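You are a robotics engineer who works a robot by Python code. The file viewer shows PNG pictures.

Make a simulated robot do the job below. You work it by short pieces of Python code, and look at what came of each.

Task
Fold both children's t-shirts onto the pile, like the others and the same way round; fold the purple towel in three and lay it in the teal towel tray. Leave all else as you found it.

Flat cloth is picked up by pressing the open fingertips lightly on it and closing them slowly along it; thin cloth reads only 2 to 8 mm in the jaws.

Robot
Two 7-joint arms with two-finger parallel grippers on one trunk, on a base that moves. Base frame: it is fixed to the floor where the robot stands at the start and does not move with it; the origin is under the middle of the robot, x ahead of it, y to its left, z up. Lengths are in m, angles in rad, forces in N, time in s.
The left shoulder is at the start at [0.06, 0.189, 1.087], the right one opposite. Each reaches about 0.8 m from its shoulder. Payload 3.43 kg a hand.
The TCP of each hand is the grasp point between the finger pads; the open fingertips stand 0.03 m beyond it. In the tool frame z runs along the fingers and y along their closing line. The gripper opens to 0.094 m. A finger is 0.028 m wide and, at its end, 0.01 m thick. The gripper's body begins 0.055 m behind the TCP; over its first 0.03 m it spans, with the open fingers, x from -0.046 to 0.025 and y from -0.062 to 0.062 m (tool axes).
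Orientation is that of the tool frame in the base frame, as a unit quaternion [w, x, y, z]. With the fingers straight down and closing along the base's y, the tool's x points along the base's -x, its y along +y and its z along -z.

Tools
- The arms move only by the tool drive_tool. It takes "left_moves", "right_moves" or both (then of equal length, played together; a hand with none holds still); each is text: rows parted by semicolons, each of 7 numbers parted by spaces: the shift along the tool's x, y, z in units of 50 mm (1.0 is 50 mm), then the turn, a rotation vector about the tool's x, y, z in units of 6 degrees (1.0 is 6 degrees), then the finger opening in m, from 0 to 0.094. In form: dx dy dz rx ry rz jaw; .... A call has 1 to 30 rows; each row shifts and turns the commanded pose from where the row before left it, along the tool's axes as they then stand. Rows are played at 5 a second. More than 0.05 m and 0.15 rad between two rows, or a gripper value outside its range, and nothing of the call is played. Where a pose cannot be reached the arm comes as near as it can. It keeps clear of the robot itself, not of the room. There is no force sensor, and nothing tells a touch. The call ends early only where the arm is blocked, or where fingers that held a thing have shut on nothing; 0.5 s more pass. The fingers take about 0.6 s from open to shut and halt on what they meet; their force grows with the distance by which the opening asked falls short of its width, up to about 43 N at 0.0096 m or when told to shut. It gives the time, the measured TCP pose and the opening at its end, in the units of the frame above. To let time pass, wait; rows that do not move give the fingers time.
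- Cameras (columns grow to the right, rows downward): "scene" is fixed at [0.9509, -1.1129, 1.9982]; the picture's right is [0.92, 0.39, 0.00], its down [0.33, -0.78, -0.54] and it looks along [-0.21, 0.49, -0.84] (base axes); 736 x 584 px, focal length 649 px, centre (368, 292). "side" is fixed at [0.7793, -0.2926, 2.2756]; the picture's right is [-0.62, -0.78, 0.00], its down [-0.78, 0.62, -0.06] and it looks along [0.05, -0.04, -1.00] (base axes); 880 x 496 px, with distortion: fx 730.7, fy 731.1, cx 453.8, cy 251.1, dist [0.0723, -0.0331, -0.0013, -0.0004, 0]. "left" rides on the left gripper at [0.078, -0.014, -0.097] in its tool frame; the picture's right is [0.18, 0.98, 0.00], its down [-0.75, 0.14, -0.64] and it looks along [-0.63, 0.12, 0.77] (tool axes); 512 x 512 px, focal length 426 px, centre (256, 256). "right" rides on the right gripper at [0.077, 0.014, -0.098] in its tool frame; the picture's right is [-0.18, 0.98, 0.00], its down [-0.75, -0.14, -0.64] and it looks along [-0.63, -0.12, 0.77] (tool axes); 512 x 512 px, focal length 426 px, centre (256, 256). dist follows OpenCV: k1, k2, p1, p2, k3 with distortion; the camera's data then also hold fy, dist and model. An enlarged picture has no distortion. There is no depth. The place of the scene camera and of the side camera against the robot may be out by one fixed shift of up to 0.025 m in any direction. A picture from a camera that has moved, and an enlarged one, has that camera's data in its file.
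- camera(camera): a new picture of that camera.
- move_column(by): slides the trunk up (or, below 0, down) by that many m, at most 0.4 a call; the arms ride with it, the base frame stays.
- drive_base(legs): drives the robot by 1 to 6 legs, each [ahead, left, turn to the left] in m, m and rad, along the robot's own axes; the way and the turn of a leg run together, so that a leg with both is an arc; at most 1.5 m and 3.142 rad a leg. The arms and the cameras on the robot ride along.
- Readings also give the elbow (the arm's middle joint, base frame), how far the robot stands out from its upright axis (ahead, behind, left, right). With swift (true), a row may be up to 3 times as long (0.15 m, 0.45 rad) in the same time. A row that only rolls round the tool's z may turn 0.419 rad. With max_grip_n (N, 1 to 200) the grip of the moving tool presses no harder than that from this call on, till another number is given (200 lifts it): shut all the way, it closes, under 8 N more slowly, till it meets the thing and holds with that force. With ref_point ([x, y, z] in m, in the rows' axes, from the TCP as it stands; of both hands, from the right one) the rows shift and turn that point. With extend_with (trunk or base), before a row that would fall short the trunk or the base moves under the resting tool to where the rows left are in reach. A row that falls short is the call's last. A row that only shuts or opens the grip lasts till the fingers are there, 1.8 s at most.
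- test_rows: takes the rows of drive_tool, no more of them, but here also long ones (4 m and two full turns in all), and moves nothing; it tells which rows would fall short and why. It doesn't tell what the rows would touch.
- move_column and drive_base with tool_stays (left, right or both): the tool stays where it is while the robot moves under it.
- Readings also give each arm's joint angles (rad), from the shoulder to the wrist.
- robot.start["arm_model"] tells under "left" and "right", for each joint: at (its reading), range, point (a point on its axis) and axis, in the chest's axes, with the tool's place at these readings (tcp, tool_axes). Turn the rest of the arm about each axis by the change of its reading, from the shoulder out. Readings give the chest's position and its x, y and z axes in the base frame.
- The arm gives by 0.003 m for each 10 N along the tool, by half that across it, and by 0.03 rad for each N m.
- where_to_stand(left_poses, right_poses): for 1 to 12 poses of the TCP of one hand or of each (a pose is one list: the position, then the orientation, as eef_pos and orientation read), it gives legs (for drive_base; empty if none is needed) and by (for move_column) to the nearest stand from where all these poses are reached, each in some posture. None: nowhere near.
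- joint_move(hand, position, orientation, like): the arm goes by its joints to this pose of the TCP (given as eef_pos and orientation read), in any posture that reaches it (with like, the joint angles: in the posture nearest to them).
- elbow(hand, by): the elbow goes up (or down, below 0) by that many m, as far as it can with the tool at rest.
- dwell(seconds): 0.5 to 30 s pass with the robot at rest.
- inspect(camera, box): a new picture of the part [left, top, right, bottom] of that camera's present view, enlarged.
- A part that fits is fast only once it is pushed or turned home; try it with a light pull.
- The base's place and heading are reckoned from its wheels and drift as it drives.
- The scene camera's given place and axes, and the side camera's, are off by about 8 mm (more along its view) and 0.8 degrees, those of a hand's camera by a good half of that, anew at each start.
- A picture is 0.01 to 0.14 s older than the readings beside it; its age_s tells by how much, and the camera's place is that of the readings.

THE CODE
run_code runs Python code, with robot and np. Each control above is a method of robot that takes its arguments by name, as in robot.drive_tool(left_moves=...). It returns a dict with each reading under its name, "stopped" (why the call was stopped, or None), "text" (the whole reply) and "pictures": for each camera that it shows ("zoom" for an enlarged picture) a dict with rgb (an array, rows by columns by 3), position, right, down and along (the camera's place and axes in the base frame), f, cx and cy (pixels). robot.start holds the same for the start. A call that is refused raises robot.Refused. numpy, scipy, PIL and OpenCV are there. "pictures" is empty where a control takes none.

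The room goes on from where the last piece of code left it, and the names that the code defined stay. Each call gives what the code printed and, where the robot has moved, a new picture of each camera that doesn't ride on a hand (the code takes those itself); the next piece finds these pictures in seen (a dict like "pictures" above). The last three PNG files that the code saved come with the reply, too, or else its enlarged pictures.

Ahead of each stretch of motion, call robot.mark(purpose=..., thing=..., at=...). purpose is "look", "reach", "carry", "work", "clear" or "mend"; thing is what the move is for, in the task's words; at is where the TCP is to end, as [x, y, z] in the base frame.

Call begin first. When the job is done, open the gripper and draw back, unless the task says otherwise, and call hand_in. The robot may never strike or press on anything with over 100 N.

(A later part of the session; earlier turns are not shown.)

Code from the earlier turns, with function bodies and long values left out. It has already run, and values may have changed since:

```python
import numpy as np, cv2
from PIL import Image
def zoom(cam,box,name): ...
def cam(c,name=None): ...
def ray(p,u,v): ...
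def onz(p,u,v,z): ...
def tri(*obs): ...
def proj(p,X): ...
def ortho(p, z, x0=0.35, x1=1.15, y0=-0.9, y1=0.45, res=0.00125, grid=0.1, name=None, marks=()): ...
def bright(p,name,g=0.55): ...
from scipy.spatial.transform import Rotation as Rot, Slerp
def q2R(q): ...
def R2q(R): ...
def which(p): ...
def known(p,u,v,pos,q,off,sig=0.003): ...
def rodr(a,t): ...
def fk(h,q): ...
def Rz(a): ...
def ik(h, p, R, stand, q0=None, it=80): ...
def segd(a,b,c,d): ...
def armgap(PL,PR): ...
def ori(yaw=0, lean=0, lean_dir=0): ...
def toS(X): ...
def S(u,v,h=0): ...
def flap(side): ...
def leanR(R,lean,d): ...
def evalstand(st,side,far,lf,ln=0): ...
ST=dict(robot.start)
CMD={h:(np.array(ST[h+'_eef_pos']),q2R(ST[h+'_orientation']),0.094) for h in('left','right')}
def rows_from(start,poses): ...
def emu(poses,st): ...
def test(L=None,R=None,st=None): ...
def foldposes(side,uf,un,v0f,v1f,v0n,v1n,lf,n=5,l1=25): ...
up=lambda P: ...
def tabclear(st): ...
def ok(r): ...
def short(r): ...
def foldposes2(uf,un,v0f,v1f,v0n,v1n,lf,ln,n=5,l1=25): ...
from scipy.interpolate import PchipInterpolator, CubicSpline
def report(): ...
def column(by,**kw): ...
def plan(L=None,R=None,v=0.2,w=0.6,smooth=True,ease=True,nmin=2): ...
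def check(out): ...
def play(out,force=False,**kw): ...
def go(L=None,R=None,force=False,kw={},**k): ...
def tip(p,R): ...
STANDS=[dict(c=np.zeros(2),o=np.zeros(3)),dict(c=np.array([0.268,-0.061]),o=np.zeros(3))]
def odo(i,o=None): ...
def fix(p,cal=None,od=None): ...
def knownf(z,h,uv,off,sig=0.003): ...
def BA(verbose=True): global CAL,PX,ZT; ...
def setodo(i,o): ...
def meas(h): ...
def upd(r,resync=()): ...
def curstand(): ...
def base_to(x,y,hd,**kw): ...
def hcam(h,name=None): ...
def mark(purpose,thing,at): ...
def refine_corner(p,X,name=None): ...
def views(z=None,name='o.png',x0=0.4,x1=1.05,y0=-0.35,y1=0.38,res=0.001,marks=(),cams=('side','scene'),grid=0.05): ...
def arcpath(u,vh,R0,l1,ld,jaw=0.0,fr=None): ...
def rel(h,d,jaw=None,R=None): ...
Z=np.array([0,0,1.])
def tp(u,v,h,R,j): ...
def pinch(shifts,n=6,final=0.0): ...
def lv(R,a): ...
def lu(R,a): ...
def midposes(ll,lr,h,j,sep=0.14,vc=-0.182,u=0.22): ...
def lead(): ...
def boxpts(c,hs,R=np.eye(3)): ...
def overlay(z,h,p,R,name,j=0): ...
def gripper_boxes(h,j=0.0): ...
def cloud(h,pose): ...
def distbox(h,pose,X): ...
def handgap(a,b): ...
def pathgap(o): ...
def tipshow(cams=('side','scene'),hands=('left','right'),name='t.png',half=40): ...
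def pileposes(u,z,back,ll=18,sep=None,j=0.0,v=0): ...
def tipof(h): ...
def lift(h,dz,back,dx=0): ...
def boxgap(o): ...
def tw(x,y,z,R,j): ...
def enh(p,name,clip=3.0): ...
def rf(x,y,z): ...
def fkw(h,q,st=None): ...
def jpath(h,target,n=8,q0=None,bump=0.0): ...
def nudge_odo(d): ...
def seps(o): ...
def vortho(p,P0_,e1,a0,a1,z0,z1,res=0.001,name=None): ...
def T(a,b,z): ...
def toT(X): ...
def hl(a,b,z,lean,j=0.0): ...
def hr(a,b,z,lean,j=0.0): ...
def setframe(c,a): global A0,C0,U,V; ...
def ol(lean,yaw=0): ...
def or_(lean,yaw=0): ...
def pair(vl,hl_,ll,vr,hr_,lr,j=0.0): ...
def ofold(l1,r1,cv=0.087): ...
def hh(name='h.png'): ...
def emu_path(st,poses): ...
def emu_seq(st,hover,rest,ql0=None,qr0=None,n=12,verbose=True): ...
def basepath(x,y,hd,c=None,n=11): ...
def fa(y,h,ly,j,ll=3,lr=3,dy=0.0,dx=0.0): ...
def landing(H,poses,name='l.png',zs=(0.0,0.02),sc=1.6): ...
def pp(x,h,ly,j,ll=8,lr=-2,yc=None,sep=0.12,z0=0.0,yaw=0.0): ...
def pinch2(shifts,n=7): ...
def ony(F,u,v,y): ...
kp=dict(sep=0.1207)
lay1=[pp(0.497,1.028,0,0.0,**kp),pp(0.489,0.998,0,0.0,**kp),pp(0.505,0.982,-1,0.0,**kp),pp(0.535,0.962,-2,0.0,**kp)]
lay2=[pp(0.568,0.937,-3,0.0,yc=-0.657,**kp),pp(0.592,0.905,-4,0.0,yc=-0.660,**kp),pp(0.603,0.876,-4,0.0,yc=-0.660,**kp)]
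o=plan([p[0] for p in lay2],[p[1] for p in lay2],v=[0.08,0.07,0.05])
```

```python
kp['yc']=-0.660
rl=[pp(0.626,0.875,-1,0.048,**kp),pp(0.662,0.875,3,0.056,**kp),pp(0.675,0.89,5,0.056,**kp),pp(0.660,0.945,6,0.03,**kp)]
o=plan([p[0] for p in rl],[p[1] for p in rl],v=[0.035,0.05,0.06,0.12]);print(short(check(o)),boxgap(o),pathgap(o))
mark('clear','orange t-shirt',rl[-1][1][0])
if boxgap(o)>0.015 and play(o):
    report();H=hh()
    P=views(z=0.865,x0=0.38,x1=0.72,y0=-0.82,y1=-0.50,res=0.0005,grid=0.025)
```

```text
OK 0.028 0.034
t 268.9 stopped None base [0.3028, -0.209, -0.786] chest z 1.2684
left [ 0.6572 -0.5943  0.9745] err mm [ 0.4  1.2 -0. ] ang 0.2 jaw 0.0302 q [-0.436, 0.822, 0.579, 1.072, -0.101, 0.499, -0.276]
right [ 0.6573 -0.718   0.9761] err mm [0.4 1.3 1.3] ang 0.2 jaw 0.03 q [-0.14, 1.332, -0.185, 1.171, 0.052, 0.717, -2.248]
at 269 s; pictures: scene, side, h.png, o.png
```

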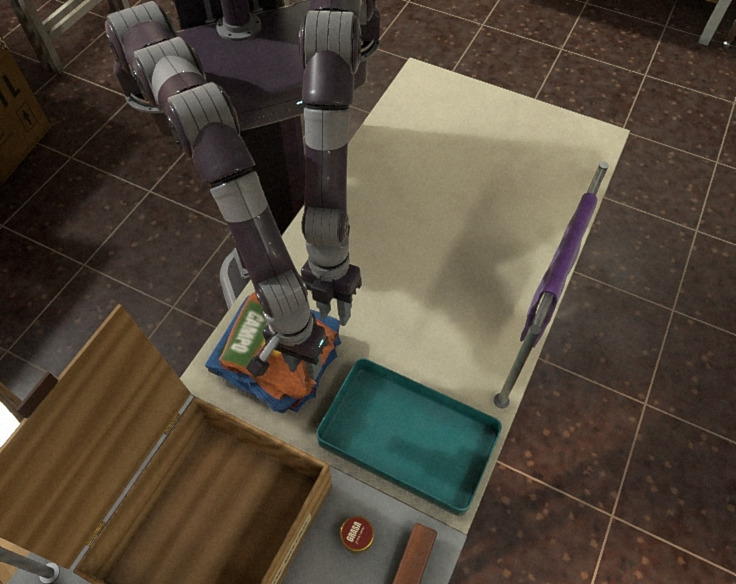

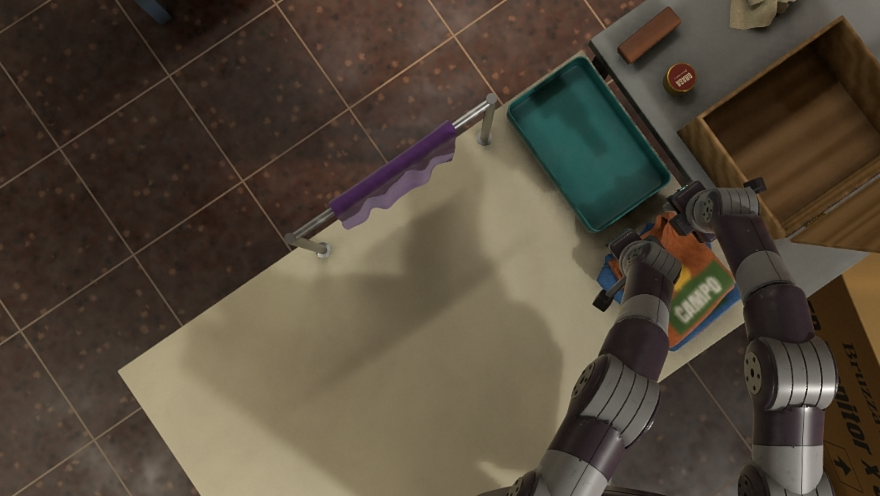

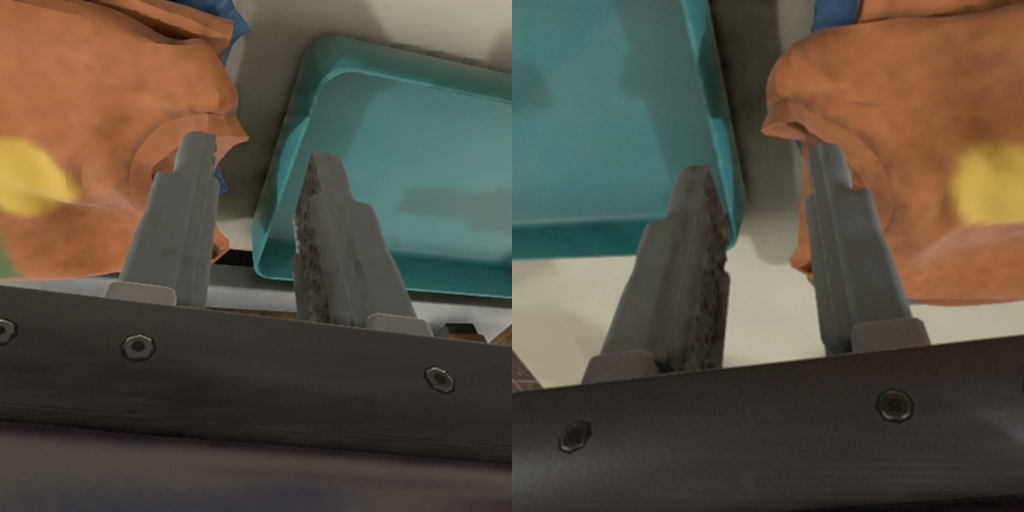

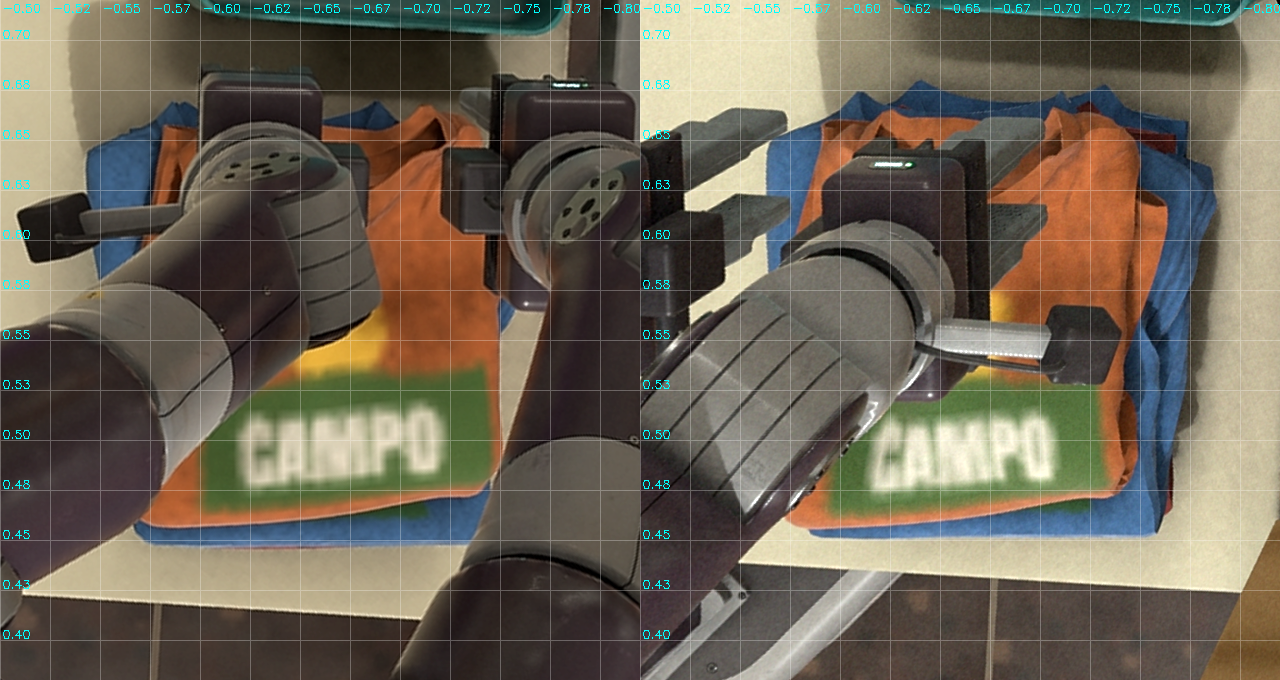

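```python
t1=zoom('scene',[480,150,640,420],'z1.png');bright(t1,'z1.png',0.55)
t2=zoom('side',[275,85,510,270],'z2.png');bright(t2,'z2.png',0.55)
t3=zoom('scene',[500,270,590,350],'z3.png');bright(t3,'z3.png',0.5)
```

```text
at 269 s; pictures: z1.png, z2.png, z3.png
```

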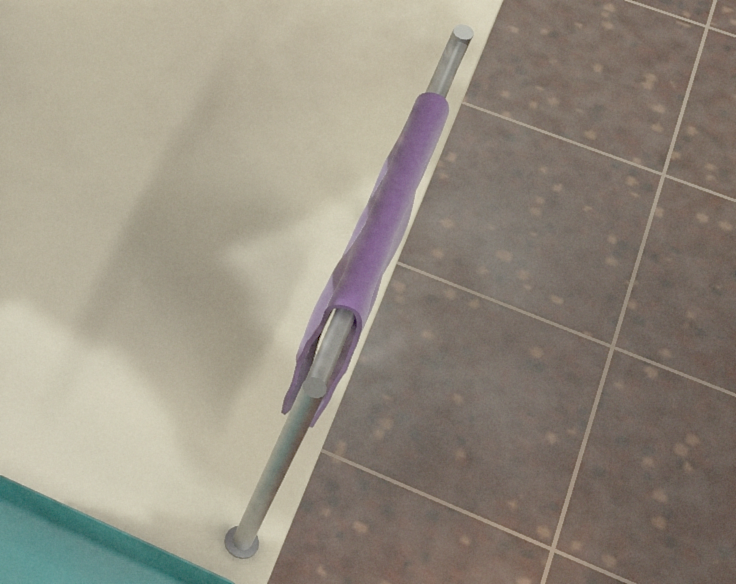

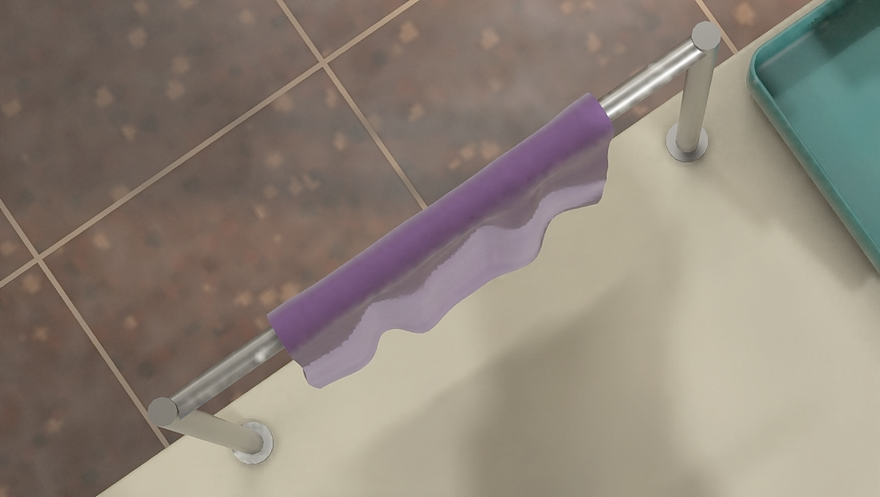

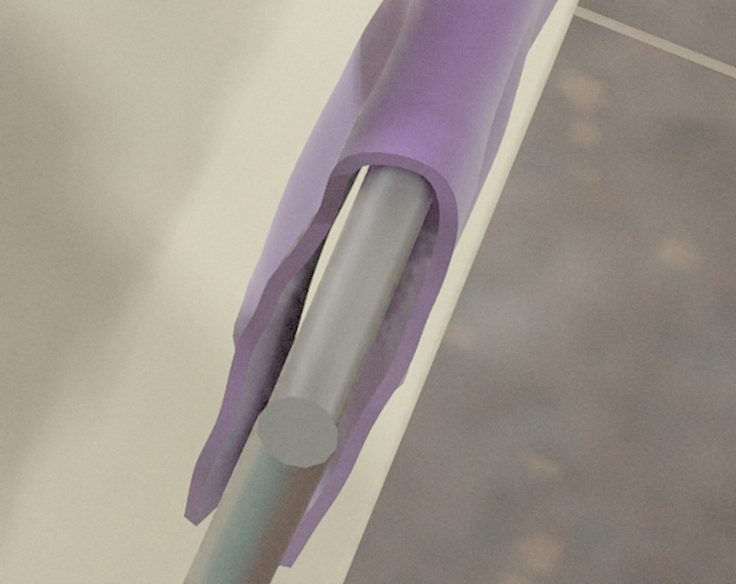

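```python
F1,F2,F3=fix(t1),fix(t2),fix(t3)
print('near right bottom',tri((F3,192,521),(F2,600,203)))
print('top right',tri((F3,380,153),(F2,600,108)))
print('post R top',tri((F3,298,432),(F2,706,36)),'post L top',tri((F1,462,33),(F2,163,411)))
print('post R foot',tri((F1,241,543),(F2,687,143)))
print('top left',tri((F1,433,93),(F2,278,332)))
for uv in((340,170),(300,250),(262,300),(238,370),(215,440),(192,520)):print('near',np.round(ony(F3,*uv,-0.478),4))
for uv in((450,215),(425,300),(400,380),(340,470),(285,565)):print('far',np.round(ony(F3,*uv,-0.48),4))
for uv in((318,387),(303,372),(372,362),(388,330),(425,332),(470,296),(530,264),(552,220),(600,203)):print(np.round(onz(F2,*uv,0.87),4))
```

```text
near right bottom (array([ 0.9962, -0.4703,  0.8724]), [0.0012905978503601194, 0.0012905978503600672])
top right (array([ 1.0055, -0.4832,  1.0814]), [0.003404185261436576, 0.0034041852614363427])
post R top (array([ 1.0042, -0.5614,  1.0795]), [0.00041569199515306617, 0.00041569199515252206]) post L top (array([ 1.0285, -0.1612,  1.0782]), [0.00046319948148679284, 0.0004631994814871587])
post R foot (array([ 1.0032, -0.5618,  0.7801]), [0.00045612462856668614, 0.0004561246285670643])
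top left (array([ 1.0211, -0.2455,  1.0841]), [0.0012428932361248381, 0.001242893236124402])
near [ 0.9959 -0.478   1.061 ]
near [ 0.9947 -0.478   1.024 ]
near [ 0.9912 -0.478   0.9978]
near [ 0.9925 -0.478   0.9639]
near [ 0.9941 -0.478   0.9285]
near [ 0.9968 -0.478   0.8864]
far [ 1.0226 -0.48    1.0613]
far [ 1.0259 -0.48    1.0245]
far [ 1.0288 -0.48    0.9877]
far [ 1.0253 -0.48    0.9387]
far [ 1.0232 -0.48    0.8844]
[ 1.0168 -0.2318  0.87  ]
[ 1.0319 -0.23    0.87  ]
[ 1.0069 -0.2728  0.87  ]
[ 1.0178 -0.2958  0.87  ]
[ 1.0003 -0.3156  0.87  ]
[ 1.0006 -0.3566  0.87  ]
[ 0.992  -0.4043  0.87  ]
[ 1.007  -0.4363  0.87  ]
[ 0.9952 -0.4707  0.87  ]
at 269 s; pictures: none, as the robot has not moved
```

```python
EY=np.array([0,1.,0]);RA=-3.4
def tR(h,phi=42,p=22,th=0):
    s=1 if h=='left' else -1;psi=RA-s*(90-phi)
    return rodr(Rz(np.radians(RA))@EY,np.radians(th))@ori(psi,90-p,psi)
RX=Rz(np.radians(RA))@np.array([1.,0,0]);RY=Rz(np.radians(RA))@EY
def tpair(x,yc,z,th,j=0.0,sep=0.195,phi=42,p=22):
    out=[]
    for h,s in(('left',1),('right',-1)):
        R=tR(h,phi,p,th);out.append((tip(np.array([x,yc,z])+s*sep/2*RY,R),R,j))
    return out
def iktrack(seq,st,q0=None,show=True):
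    qs={'left':np.array([0.4,0.8,0.5,1.5,-1.0,-0.8,0.0]),'right':np.array([-0.4,0.8,0.5,1.5,1.0,-0.8,0.0])} if q0 is None else q0
    worst=0
    for pr in seq:
        row=[]
        for h,p in zip(('left','right'),pr):
            qs[h],e,P=ik(h,p[0],p[1],st,qs[h],150);worst=max(worst,e);row.append(f"{h[0]} {e:.3f} {np.round(qs[h],2).tolist()}")
        if show:print(np.round(pr[1][0],2),*row)
    return worst
seqT=[tpair(1.005,-0.351,0.888,0),tpair(0.93,-0.345,1.0,5),tpair(0.84,-0.34,1.2,10),tpair(0.76,-0.33,1.30,20),tpair(0.62,-0.32,1.21,40),tpair(0.75,-0.32,1.06,55),tpair(0.89,-0.32,0.92,60),tpair(0.78,-0.32,0.82,68,phi=55)]
for st in((0.28,-0.32,np.radians(RA),1.27),(0.22,-0.32,np.radians(RA),1.2)):
    print(st);iktrack(seqT,st)
```

```text
(0.28, -0.32, np.float64(-0.059341194567807204), 1.27)
[ 0.98 -0.47  0.9 ] l 0.008 [0.15, 2.08, -0.21, 0.34, -1.56, -0.86, 1.05] r 0.006 [0.11, 2.08, -0.21, 0.34, -1.53, -0.83, 1.04]
[ 0.91 -0.46  1.01] l 0.000 [0.18, 1.3, -0.05, 1.45, -1.29, -0.95, 0.55] r 0.000 [0.13, 1.29, -0.04, 1.46, -1.23, -0.93, 0.52]
[ 0.82 -0.46  1.21] l 0.000 [0.22, 0.63, -0.1, 2.02, -1.5, -0.92, 0.83] r 0.000 [0.15, 0.62, -0.09, 2.04, -1.43, -0.88, 0.81]
[ 0.74 -0.45  1.32] l 0.000 [0.27, 0.3, -0.21, 2.17, -1.91, -0.99, 1.4] r 0.000 [0.17, 0.28, -0.21, 2.2, -1.85, -0.9, 1.42]
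[ 0.61 -0.44  1.23] l 0.000 [0.38, 0.16, -0.09, 2.52, -2.07, -0.97, 1.4] r 0.000 [0.22, 0.11, -0.04, 2.53, -1.95, -0.89, 1.44]
[ 0.74 -0.44  1.08] l 0.000 [0.24, 0.88, -0.08, 1.88, -2.13, -0.93, 1.65] r 0.000 [0.11, 0.84, -0.02, 1.9, -2.01, -0.87, 1.66]
[ 0.88 -0.44  0.94] l 0.000 [0.19, 1.83, -0.28, 0.55, -2.37, -1.33, 2.26] r 0.000 [0.06, 1.73, -0.24, 0.74, -2.3, -1.17, 2.25]
[ 0.78 -0.43  0.85] l 0.000 [0.14, 1.6, -0.17, 1.3, -2.3, -0.76, 2.04] r 0.000 [0.01, 1.55, -0.08, 1.28, -2.2, -0.71, 2.07]
(0.22, -0.32, np.float64(-0.059341194567807204), 1.2)
[ 0.98 -0.47  0.9 ] l 0.035 [0.14, 2.11, -0.33, 0.17, -1.79, -0.83, 1.39] r 0.030 [0.08, 1.74, -0.07, 0.54, -1.52, -0.76, 1.05]
[ 0.91 -0.46  1.01] l 0.038 [0.19, 2.03, -0.42, 0.06, -2.01, -1.19, 1.77] r 0.000 [0.1, 1.14, 0.16, 1.08, -1.46, -0.85, 0.92]
[ 0.82 -0.46  1.21] l 0.088 [0.21, 1.6, -0.42, 0.06, -2.18, -1.67, 2.24] r 0.000 [0.12, 0.51, 0.13, 1.58, -1.71, -0.86, 1.27]
[ 0.74 -0.45  1.32] l 0.093 [0.22, 1.33, -0.42, 0.06, -2.24, -1.98, 2.58] r 0.000 [0.13, 0.26, -0.01, 1.7, -2.06, -1.0, 1.8]
[ 0.61 -0.44  1.23] l 0.212 [0.17, 1.48, -0.42, 0.06, -2.25, -1.98, 2.74] r 0.000 [0.16, 0.02, 0.1, 2.12, -2.14, -1.02, 1.84]
[ 0.74 -0.44  1.08] l 0.079 [0.19, 1.82, -0.42, 0.06, -2.36, -1.98, 2.64] r 0.000 [0.09, 0.73, 0.11, 1.53, -2.21, -1.03, 2.02]
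[ 0.88 -0.44  0.94] l 0.037 [0.18, 1.65, -0.16, 0.47, -2.4, -1.38, 2.37] r 0.028 [0.05, 1.59, -0.13, 0.54, -2.36, -1.26, 2.43]
[ 0.78 -0.43  0.85] l 0.000 [0.13, 1.41, 0.09, 0.93, -2.47, -0.98, 2.31] r 0.000 [0.0, 1.39, 0.1, 0.96, -2.4, -0.91, 2.37]
at 269 s; pictures: none, as the robot has not moved
```

```python
stT=(0.36,-0.325,np.radians(RA),1.268)
CL=np.array([1.017,-0.232,0.872]);CR=np.array([0.996,-0.471,0.872])
def tgrasp(h,C,back,w=0.04,phi=42,p=22,dz=0.017,gap=0.004):
    # back: distance of the tips behind the edge along the fingers (negative = inserted); the rear finger's face passes 'gap' behind the edge
    R=tR(h,phi,p);n=R[:,1]*np.sign(R[:,1]@RX)
    c=C+dz*Z+n*(gap-w/2)-back*R[:,2]
    return (tip(c,R),R,w)
pre=[tgrasp('left',CL,0.05),tgrasp('right',CR,0.05)]
pre0=[(p[0]+np.array([-0.07,0,0.075]),p[1],p[2]) for p in pre]
eL,eR=emu([pre0[0]],stT)[0],emu([pre0[1]],stT)[0]
Lp,ql=jpath('left',eL,12,[0.2,1.2,0,1.5,-1.3,-0.9,0.6],bump=0.03);Rp,qr=jpath('right',eR,12,[0.2,1.2,0,1.5,-1.3,-0.9,0.6],bump=0.04)
print(np.round(ql,2),np.round(qr,2))
o=plan(Lp,Rp,v=0.22,w=0.65)
print(len(o['left']),'hands',pathgap(o),'box',boxgap(o),'minz',{h:round(min(cloud(h,p)[:,2].min() for p in o[h]),3) for h in o})
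print(short(check(o)))
bp=basepath(stT[0],stT[1],RA,n=21);print(np.array([tabclear(s) for s in bp]).min(0))
c=curstand();oo={h:[(Rz(s[2]-c[2])@(o[h][-1][0]-[c[0],c[1],0])+[s[0],s[1],0],Rz(s[2]-c[2])@o[h][-1][1],0.04) for s in bp] for h in('left','right')}
print('drive: box',boxgap(oo),'max x',{h:round(max(cloud(h,p)[:,0].max() for p in oo[h]),3) for h in oo})
rest=[pre,[tgrasp('left',CL,-0.022),tgrasp('right',CR,-0.022)],tpair(0.96,-0.348,0.96,5),tpair(0.91,-0.345,1.15,10),tpair(0.86,-0.34,1.30,15)]
L=Lp+emu([p[0] for p in rest],stT);R=Rp+emu([p[1] for p in rest],stT)
st2=(0.29,-0.28,np.radians(RA),1.268)
rest2=[tpair(0.70,-0.30,1.27,28),tpair(0.63,-0.30,1.21,40),tpair(0.75,-0.30,1.06,55),tpair(0.89,-0.30,0.92,60),tpair(0.84,-0.30,0.89,65),tpair(0.77,-0.30,0.815,68)]
L+=emu([p[0] for p in rest2],st2);R+=emu([p[1] for p in rest2],st2)
print(short(robot.test_rows(left_moves=rows_from(CMD['left'],L),right_moves=rows_from(CMD['right'],R))))
```

```text
[ 0.36  1.14  0.18  1.76 -1.21 -1.17  0.05] [ 0.32  1.13  0.2   1.8  -1.17 -1.18  0.01]
19 hands 0.046 box -0.017 minz {'left': np.float64(0.935), 'right': np.float64(0.931)}
l 18, 19 joint 3, 6 at its end (1 is at the shoulder | r 18, 19 joint 3, 6 at its end (1 is at the shoulder
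[0.11   0.0772]
drive: box 0.083 max x {'left': np.float64(0.937), 'right': np.float64(0.911)}
l 12, 13, 18, 19, 21, 22, 23 joint 3, 6 at its end (1 is at the shoulder | r 12, 13, 21, 22, 23 joint 3, 6 at its end (1 is at the shoulder
at 269 s; pictures: scene, side
```

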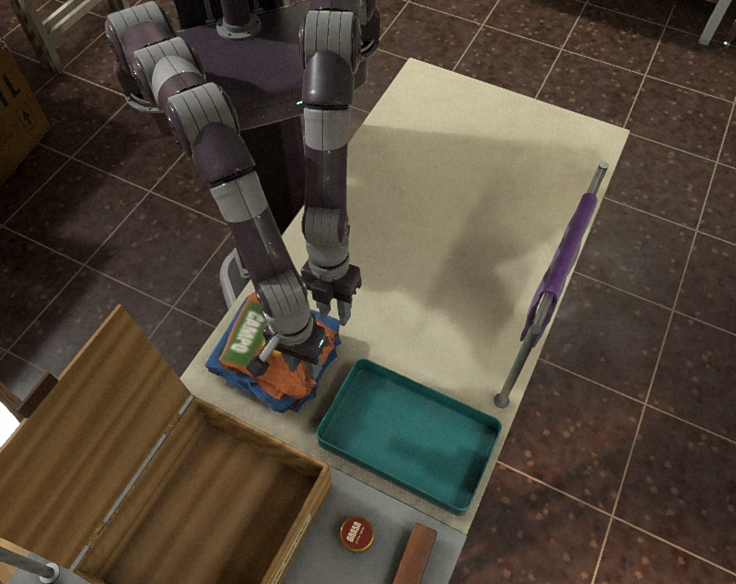

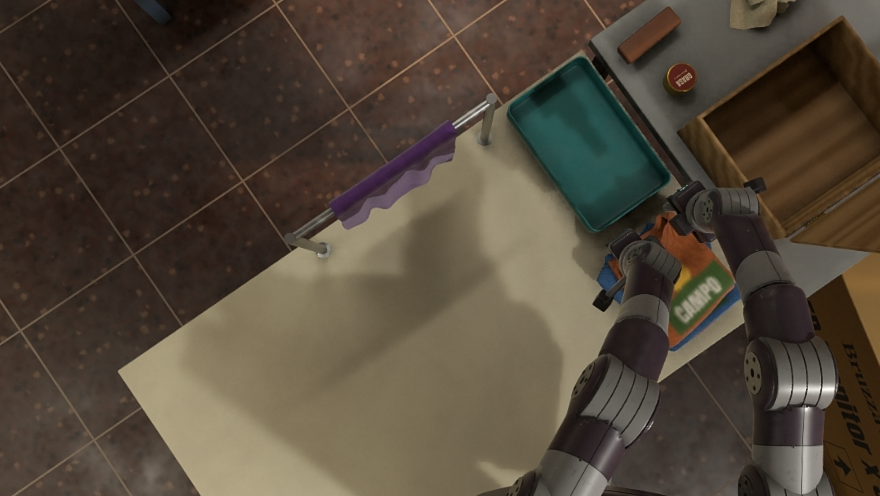

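```python
def jpath2(h,target,q0,win,n=14,bump=0.0):
    st=curstand();qa=np.array(ST[h+'_joint angles'])
    qb,e,_=ik(h,target[0],target[1],st,np.array(q0),200)
    if e>0.002: print('ik err',e)
    pa,Ra=fkw(h,qa);dp=CMD[h][0]-pa;dR=Rot.from_matrix(CMD[h][1]@Ra.T).as_rotvec();out=[];win=np.array(win,float)
    for f in np.linspace(0,1,n+1)[1:]:
        g=np.clip((f-win[:,0])/(win[:,1]-win[:,0]),0,1);g=0.5*g+0.5*g*g*(3-2*g)
        p,R=fkw(h,qa+(qb-qa)*g);out.append((p+dp*(1-f)+bump*np.sin(np.pi*f)*Z,Rot.from_rotvec(dR*(1-f)).as_matrix()@R,CMD[h][2]+(target[2]-CMD[h][2])*f))
    out[-1]=target;return out,qb
pre0=[(pre[0][0]+np.array([-0.06,0.0,0.09]),pre[0][1],0.04),(pre[1][0]+np.array([-0.06,0.04,0.09]),pre[1][1],0.04)]
eL,eR=emu([pre0[0]],stT)[0],emu([pre0[1]],stT)[0]
for w5,w6,w1,w3 in(((0.45,1),(0,0.8),(0.3,1),(0,1)),((0.35,1),(0,0.9),(0.3,1),(0,1)),((0.5,1),(0,0.7),(0.4,1),(0.4,1))):
    winL=[(0,1),(0,1),w3,(0,1),w5,w6,(0,1)];winR=[w1,(0,1),w3,(0,0.8),w5,w6,(0,0.9)]
    Lp,ql=jpath2('left',eL,[0.2,1.2,0,1.5,-1.3,-0.9,0.6],winL);Rp,qr=jpath2('right',eR,[0.2,1.2,0,1.5,-1.3,-0.9,0.6],winR,bump=0.0)
    o=plan(Lp,Rp,v=0.25,w=0.7)
    print(len(o['left']),'hands',pathgap(o),'box',boxgap(o),'minz',{h:round(min(cloud(h,p)[:,2].min() for p in o[h]),3) for h in o},'maxz',round(max(p[0][2] for h in o for p in o[h]),2),short(check(o)))
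```

```text
20 hands 0.033 box 0.03 minz {'left': np.float64(0.934), 'right': np.float64(0.907)} maxz 1.04 l 19, 20 joint 3, 6 at its end (1 is at the shoulder
18 hands 0.034 box 0.031 minz {'left': np.float64(0.93), 'right': np.float64(0.893)} maxz 1.02 l 17, 18 joint 3, 6 at its end (1 is at the shoulder
22 hands 0.037 box 0.008 minz {'left': np.float64(0.906), 'right': np.float64(0.939)} maxz 1.07 l 13, 21, 22 joint 3, 7 at its end (1 is at the shoulder
at 269 s; pictures: scene, side
```

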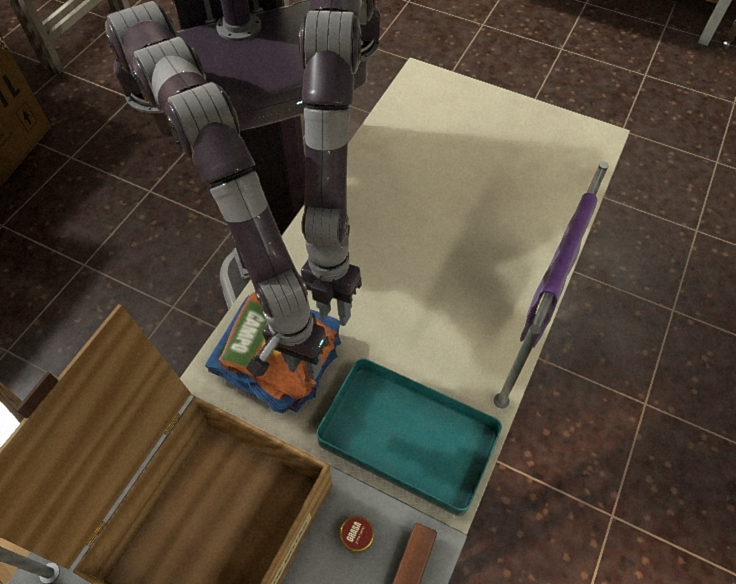

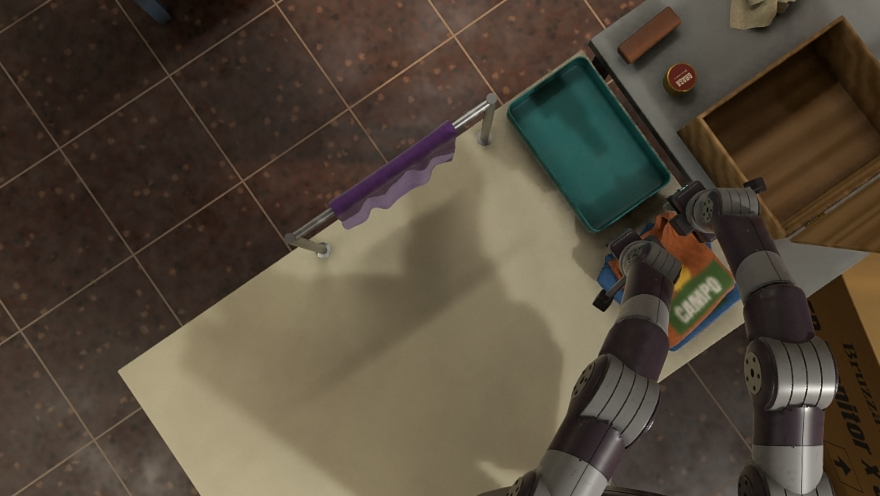

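```python
def jpath3(h,target,q0,win,n=14,bump=0.0,z5=(0.12,0.5)):
    st=curstand();qa=np.array(ST[h+'_joint angles'])
    qb,e,_=ik(h,target[0],target[1],st,np.array(q0),200)
    if e>0.002: print('ik err',e)
    pa,Ra=fkw(h,qa);dp=CMD[h][0]-pa;dR=Rot.from_matrix(CMD[h][1]@Ra.T).as_rotvec();out=[];win=np.array(win,float)
    for f in np.linspace(0,1,n+1)[1:]:
        g=np.clip((f-win[:,0])/(win[:,1]-win[:,0]),0,1);g=0.5*g+0.5*g*g*(3-2*g);q=qa+(qb-qa)*g
        q[4]=PchipInterpolator([0,z5[0],z5[1],1],[qa[4],0,0,qb[4]])(f)
        p,R=fkw(h,q);out.append((p+dp*(1-f)+bump*np.sin(np.pi*f)*Z,Rot.from_rotvec(dR*(1-f)).as_matrix()@R,CMD[h][2]+(target[2]-CMD[h][2])*f))
    out[-1]=target;return out,qb
cands=[]
for z5,w6,w1 in(((0.12,0.45),(0,0.8),(0.3,1)),((0.12,0.4),(0,0.85),(0.3,1)),((0.1,0.5),(0,0.9),(0.3,1))):
    winL=[(0,0.9),(0,1),(0,1),(0,1),(0,1),w6,(0,1)];winR=[w1,(0,1),(0,1),(0,0.8),(0,1),w6,(0,0.9)]
    Lp,ql=jpath3('left',eL,[0.2,1.2,0,1.5,-1.3,-0.9,0.6],winL,z5=z5);Rp,qr=jpath3('right',eR,[0.2,1.2,0,1.5,-1.3,-0.9,0.6],winR,bump=0.02,z5=z5)
    o=plan(Lp,Rp,v=0.25,w=0.7);cands.append((Lp,Rp,o))
    print(len(o['left']),'hands',pathgap(o),'box',boxgap(o),'minz',{h:round(min(cloud(h,p)[:,2].min() for p in o[h]),3) for h in o},'maxz',round(max(p[0][2] for h in o for p in o[h]),2),short(check(o)))
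    L=Lp+emu([p[0] for p in rest],stT)+emu([p[0] for p in rest2],st2);R=Rp+emu([p[1] for p in rest],stT)+emu([p[1] for p in rest2],st2)
    print('   ',short(robot.test_rows(left_moves=rows_from(CMD['left'],L),right_moves=rows_from(CMD['right'],R))))
```

```text
23 hands 0.034 box 0.026 minz {'left': np.float64(0.935), 'right': np.float64(0.925)} maxz 1.04 OK
    OK
22 hands 0.034 box 0.029 minz {'left': np.float64(0.934), 'right': np.float64(0.919)} maxz 1.03 OK
    OK
23 hands 0.034 box 0.029 minz {'left': np.float64(0.932), 'right': np.float64(0.913)} maxz 1.02 l 22, 23 joint 3, 6 at its end (1 is at the shoulder
    OK
at 269 s; pictures: scene, side
```

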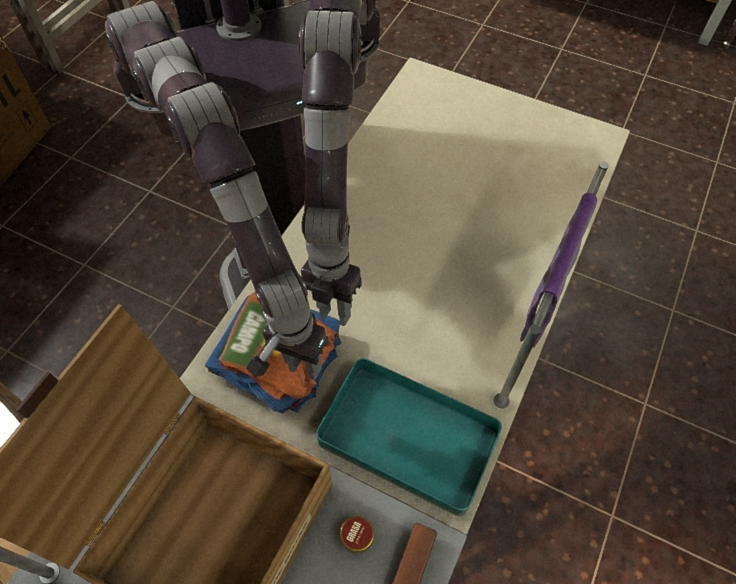

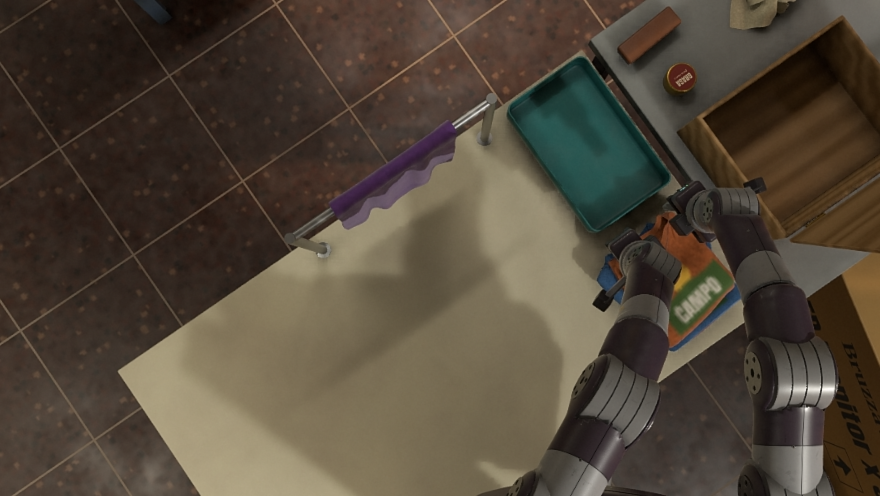

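```python
Lp,Rp,o=cands[0]
mark('reach','purple towel: its near corners',pre[1][0])
if play(o):
    report()
    qL,qR=ST['left_joint angles'],ST['right_joint angles']
    if qL[5]<0 and qR[5]<0:
        bp=basepath(stT[0],stT[1],RA,n=21);c=curstand()
        oo={h:[(Rz(s[2]-c[2])@(CMD[h][0]-[c[0],c[1],0])+[s[0],s[1],0],Rz(s[2]-c[2])@CMD[h][1],0.04) for s in bp] for h in('left','right')}
        print('drive: box',boxgap(oo),'max x',{h:round(max(cloud(h,p)[:,0].max() for p in oo[h]),3) for h in oo})
        base_to(stT[0],stT[1],RA);report();H=hh();ts=tipshow()
```

```text
t 273.9 stopped None base [0.3028, -0.209, -0.786] chest z 1.2713
left [ 0.792  -0.4555  1.0091] err mm [ 0.1  1.9 -0.3] ang 0.4 jaw 0.0391 q [0.367, 0.707, 0.977, 1.203, -1.304, -1.112, 0.26]
right [ 0.5832 -0.6543  1.0103] err mm [0.3 2.6 0.9] ang 0.2 jaw 0.0391 q [0.195, 1.093, 0.173, 1.89, -1.033, -1.196, -0.012]
drive: box 0.115 max x {'left': np.float64(0.947), 'right': np.float64(0.921)}
t 276.3 stopped None base [0.3694, -0.3301, -0.078] chest z 1.2711
left [ 0.8971 -0.1905  1.0095] err mm [0. 0. 0.] ang 0.0 jaw 0.0391 q [0.367, 0.707, 0.977, 1.203, -1.306, -1.112, 0.26]
right [ 0.8671 -0.4778  1.011 ] err mm [0. 0. 0.] ang 0.0 jaw 0.0391 q [0.197, 1.093, 0.173, 1.89, -1.035, -1.196, -0.012]
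{('left', 'side'): np.float64(0.279), ('left', 'scene'): np.float64(0.289), ('right', 'side'): np.float64(0.279), ('right', 'scene'): np.float64(0.251)} mm/px
at 276 s; pictures: scene, side, h.png, t.png
```

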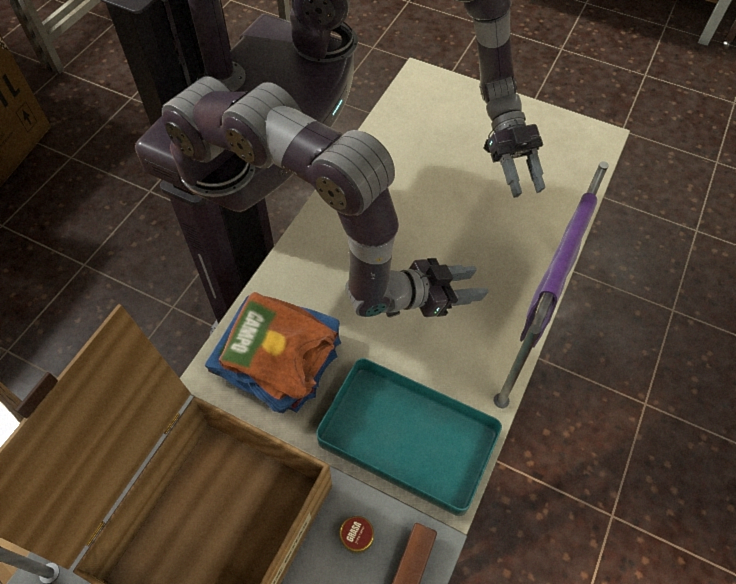

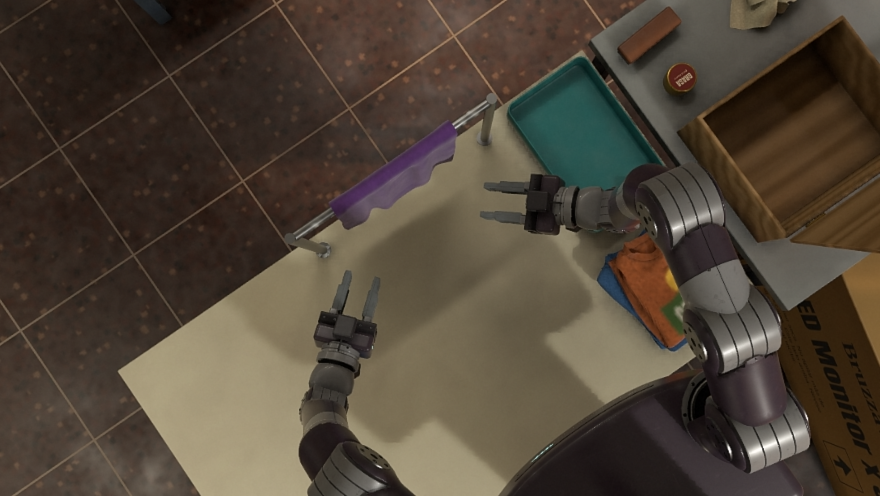

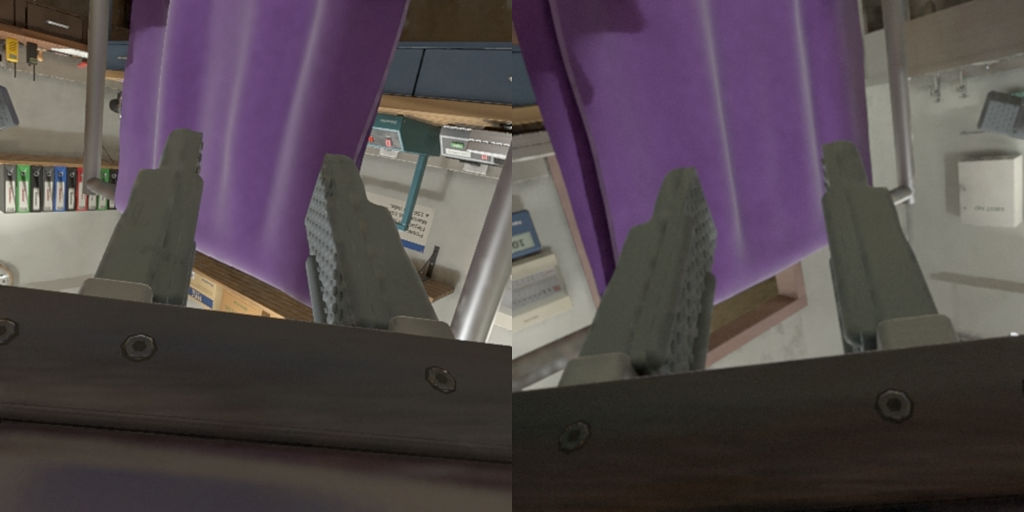

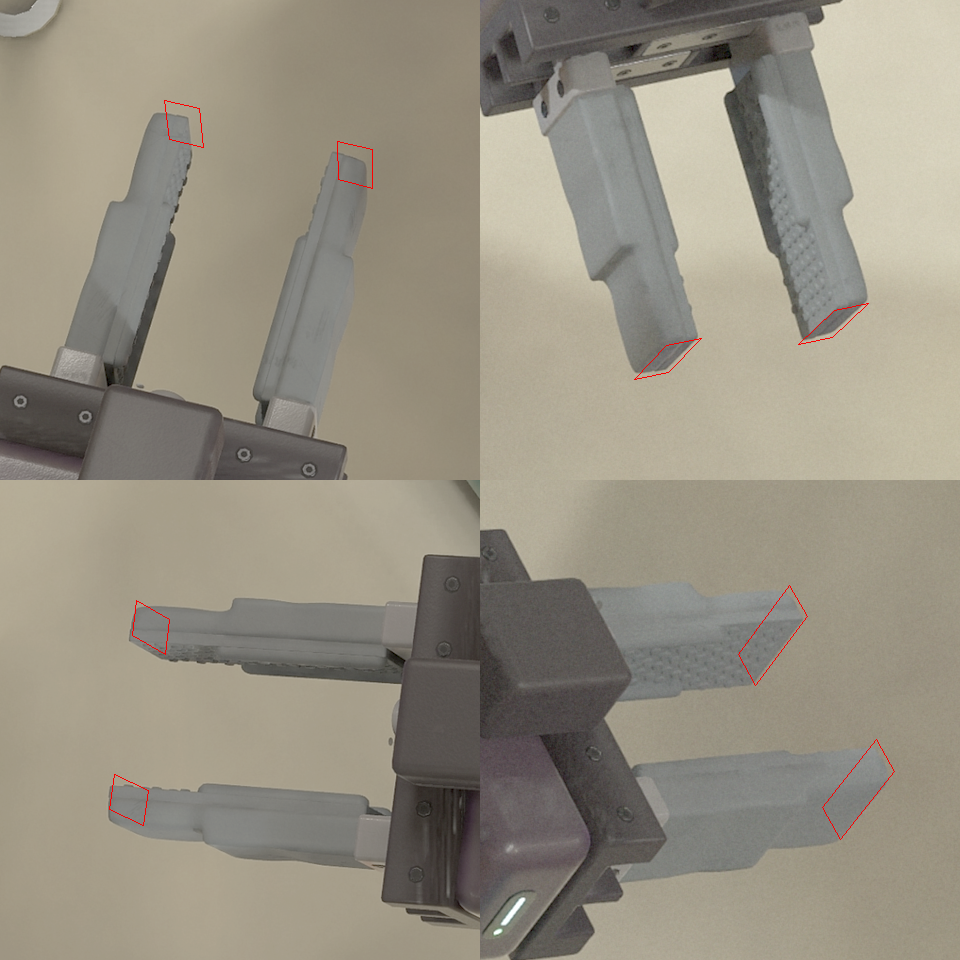

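```python
pre=[tgrasp('left',CL,0.05),tgrasp('right',CR,0.05)]
o=plan([pre[0]],[pre[1]],v=0.14)
print(short(check(o)),{h:round(min(cloud(h,p)[:,2].min() for p in o[h]),3) for h in o})
POSTS={'left':np.array([1.0285,-0.1612]),'right':np.array([1.004,-0.5615])}
def postgap(o): return {h:round(float(min(np.linalg.norm(cloud(h,p)[:,:2]-POSTS[h],axis=1).min() for p in o[h])-0.008),3) for h in o}
print(postgap(o),postgap({'left':[tgrasp('left',CL,-0.022)],'right':[tgrasp('right',CR,-0.022)]}))
if play(o):
    report();H=hh()
    t2=zoom('side',[275,85,540,300],'z2.png');bright(t2,'z2.png',0.55)
```

```text
OK {'left': np.float64(0.86), 'right': np.float64(0.86)}
{'left': 0.025, 'right': 0.042} {'left': 0.009, 'right': 0.026}
t 277.9 stopped None base [0.3694, -0.3302, -0.078] chest z 1.2709
left [ 0.9591 -0.1837  0.9183] err mm [ 0.9  0.3 -0.7] ang 0.2 jaw 0.0391 q [0.34, 1.227, 0.726, 0.799, -1.342, -1.068, 0.408]
right [ 0.9322 -0.512   0.9186] err mm [ 0.3 -0.3 -0.4] ang 0.1 jaw 0.0391 q [0.237, 1.484, 0.063, 1.389, -1.175, -1.1, 0.202]
at 278 s; pictures: scene, side, h.png, z2.png
```

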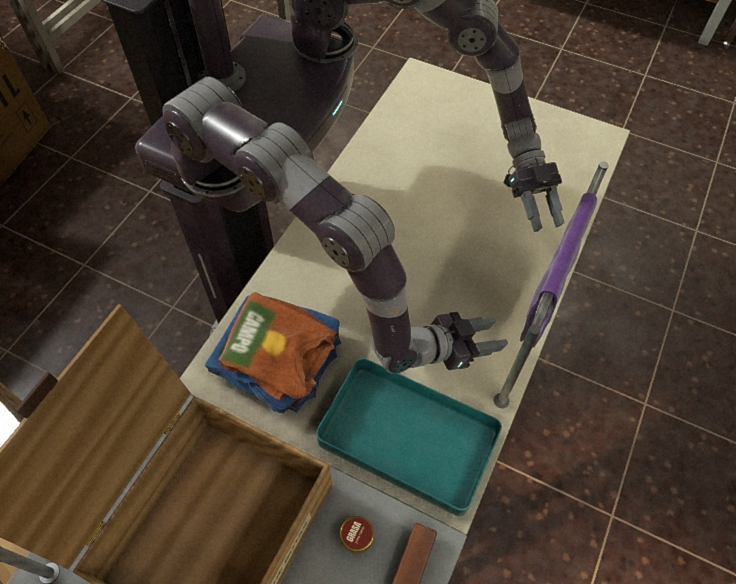

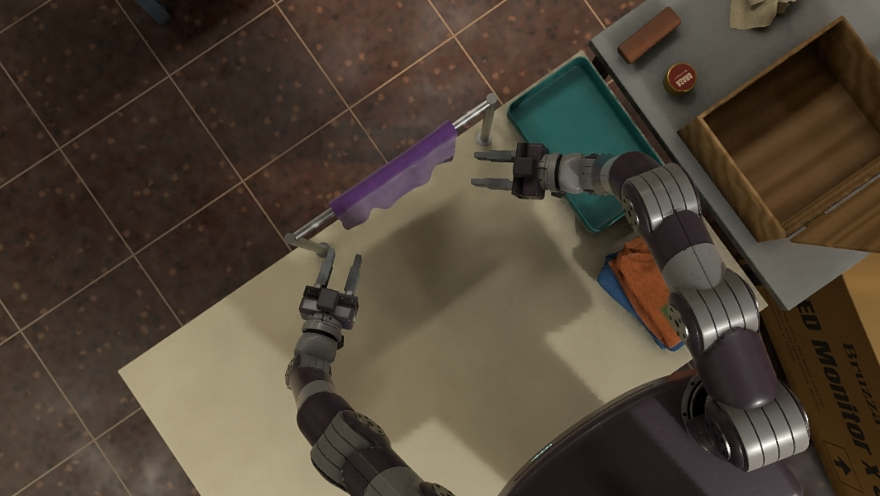

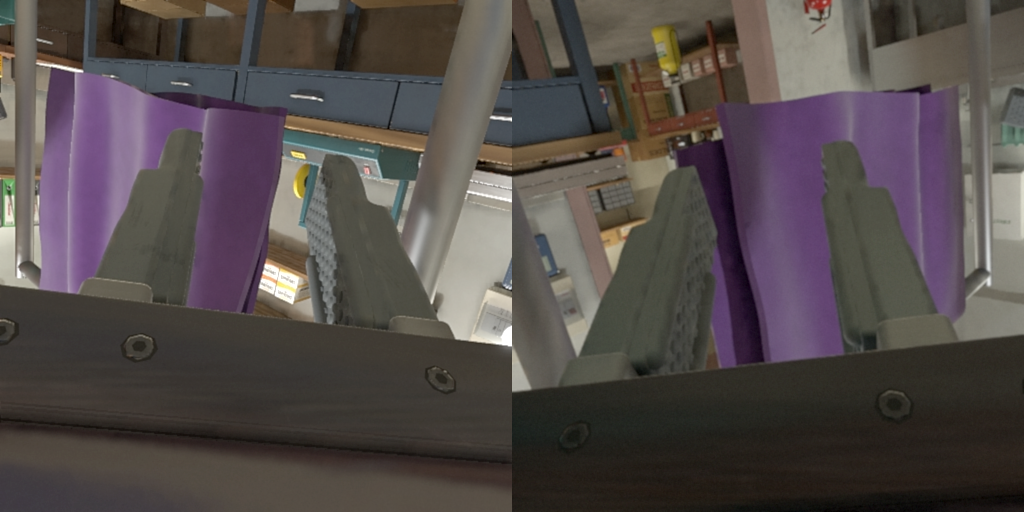

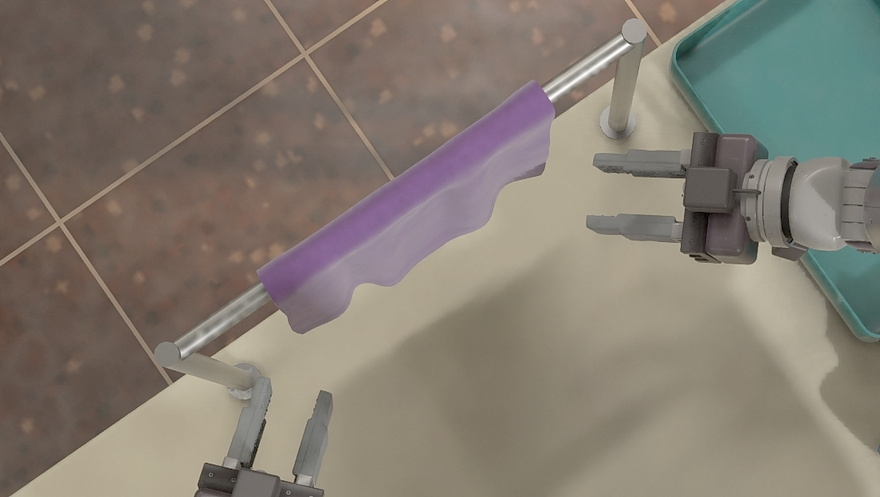

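```python
zl=robot.inspect(camera='left',box=[140,60,360,320])['pictures']['zoom'];zl['hand']='left';zl['stand']=len(STANDS)-1
zr=robot.inspect(camera='right',box=[120,60,340,320])['pictures']['zoom'];zr['hand']='right';zr['stand']=len(STANDS)-1
print(zl['rgb'].shape)
Image.fromarray(np.hstack([(255*(p['rgb']/255.)**0.55).astype(np.uint8) for p in(zl,zr)])).save('z3.png')
Fl,Fr,F2=fix(H['left']),fix(H['right']),fix(t2)
print('near left',tri((Fl,287,116),(F2,298,334)),tri((Fl,287,116),(Fr,958-512,85)))
print('near right',tri((Fr,717-512,104),(F2,542,174)),tri((Fr,717-512,104),(F3,192,521)),tri((Fr,717-512,104),(Fl,50,69)))
print('far right',tri((Fr,677-512,152),(F3,285,565)))
def onx(F,u,v,x):
    o,d=ray(F,u,v);return o+d*(x-o[0])/d[0]
for x in(1.03,1.04,1.05,1.06):print('far left',np.round(onx(Fl,286,109,x),4))
```

```text
(512, 512, 3)
near left (array([ 1.0147, -0.2311,  0.8808]), [0.0011681596110057904, 0.0011681596110061487]) (array([ 1.0146, -0.2325,  0.8825]), [0.0018353377760153761, 0.0018353377760151948])
near right (array([ 0.9973, -0.4723,  0.8736]), [0.002696997860310761, 0.002696997860310877]) (array([ 0.9981, -0.4731,  0.8748]), [0.0016406351802201228, 0.0016406351802201917]) (array([ 0.9957, -0.4766,  0.8744]), [4.9258626162704215e-05, 4.925862616284687e-05])
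far right (array([ 1.023 , -0.4847,  0.8913]), [0.0006457068478012997, 0.000645706847801329])
far left [ 1.03   -0.2488  0.8771]
far left [ 1.04   -0.2584  0.8766]
far left [ 1.05   -0.2681  0.8762]
far left [ 1.06   -0.2777  0.8757]
at 278 s; pictures: z3.png
```

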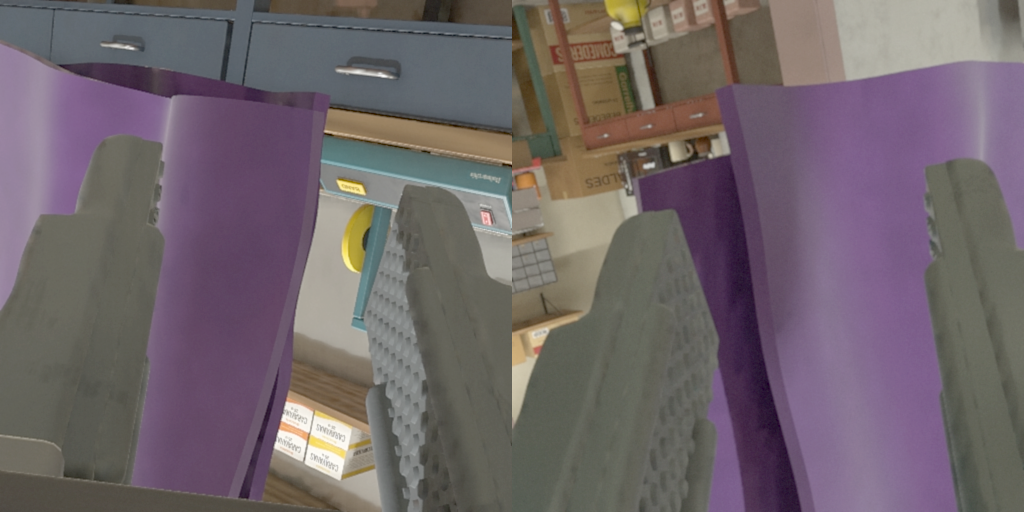

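```python
CL=np.array([1.0147,-0.2315,0.881]);CR=np.array([0.997,-0.4735,0.874])
gl=[tgrasp('left',CL,b,w=0.046,phi=46,dz=0.018,gap=0.005) for b in(0.012,-0.022)]
gr=[tgrasp('right',CR,b,w=0.046,phi=42,dz=0.018,gap=0.005) for b in(0.012,-0.021)]
o=plan(gl,gr,v=[0.07,0.045]);print(postgap(o))
if min(postgap(o).values())>0.012 and play(o):
    report();H=hh()
    t2=zoom('side',[275,85,540,300],'z2.png');bright(t2,'z2.png',0.55)
    t3=zoom('scene',[470,260,600,380],'z3.png');bright(t3,'z3.png',0.5)
```

```text
{'left': 0.017, 'right': 0.026}
t 280.0 stopped None base [0.3694, -0.3301, -0.078] chest z 1.2709
left [ 0.9971 -0.2382  0.9016] err mm [ 0.7  0.  -0.4] ang 0.2 jaw 0.0451 q [0.182, 1.353, 0.649, 0.689, -1.147, -0.96, 0.436]
right [ 0.9794 -0.4675  0.8949] err mm [ 1.  -0.9 -0.5] ang 0.3 jaw 0.0451 q [0.108, 1.646, -0.01, 1.147, -1.126, -1.002, 0.351]
at 280 s; pictures: scene, side, h.png, z2.png, z3.png
```

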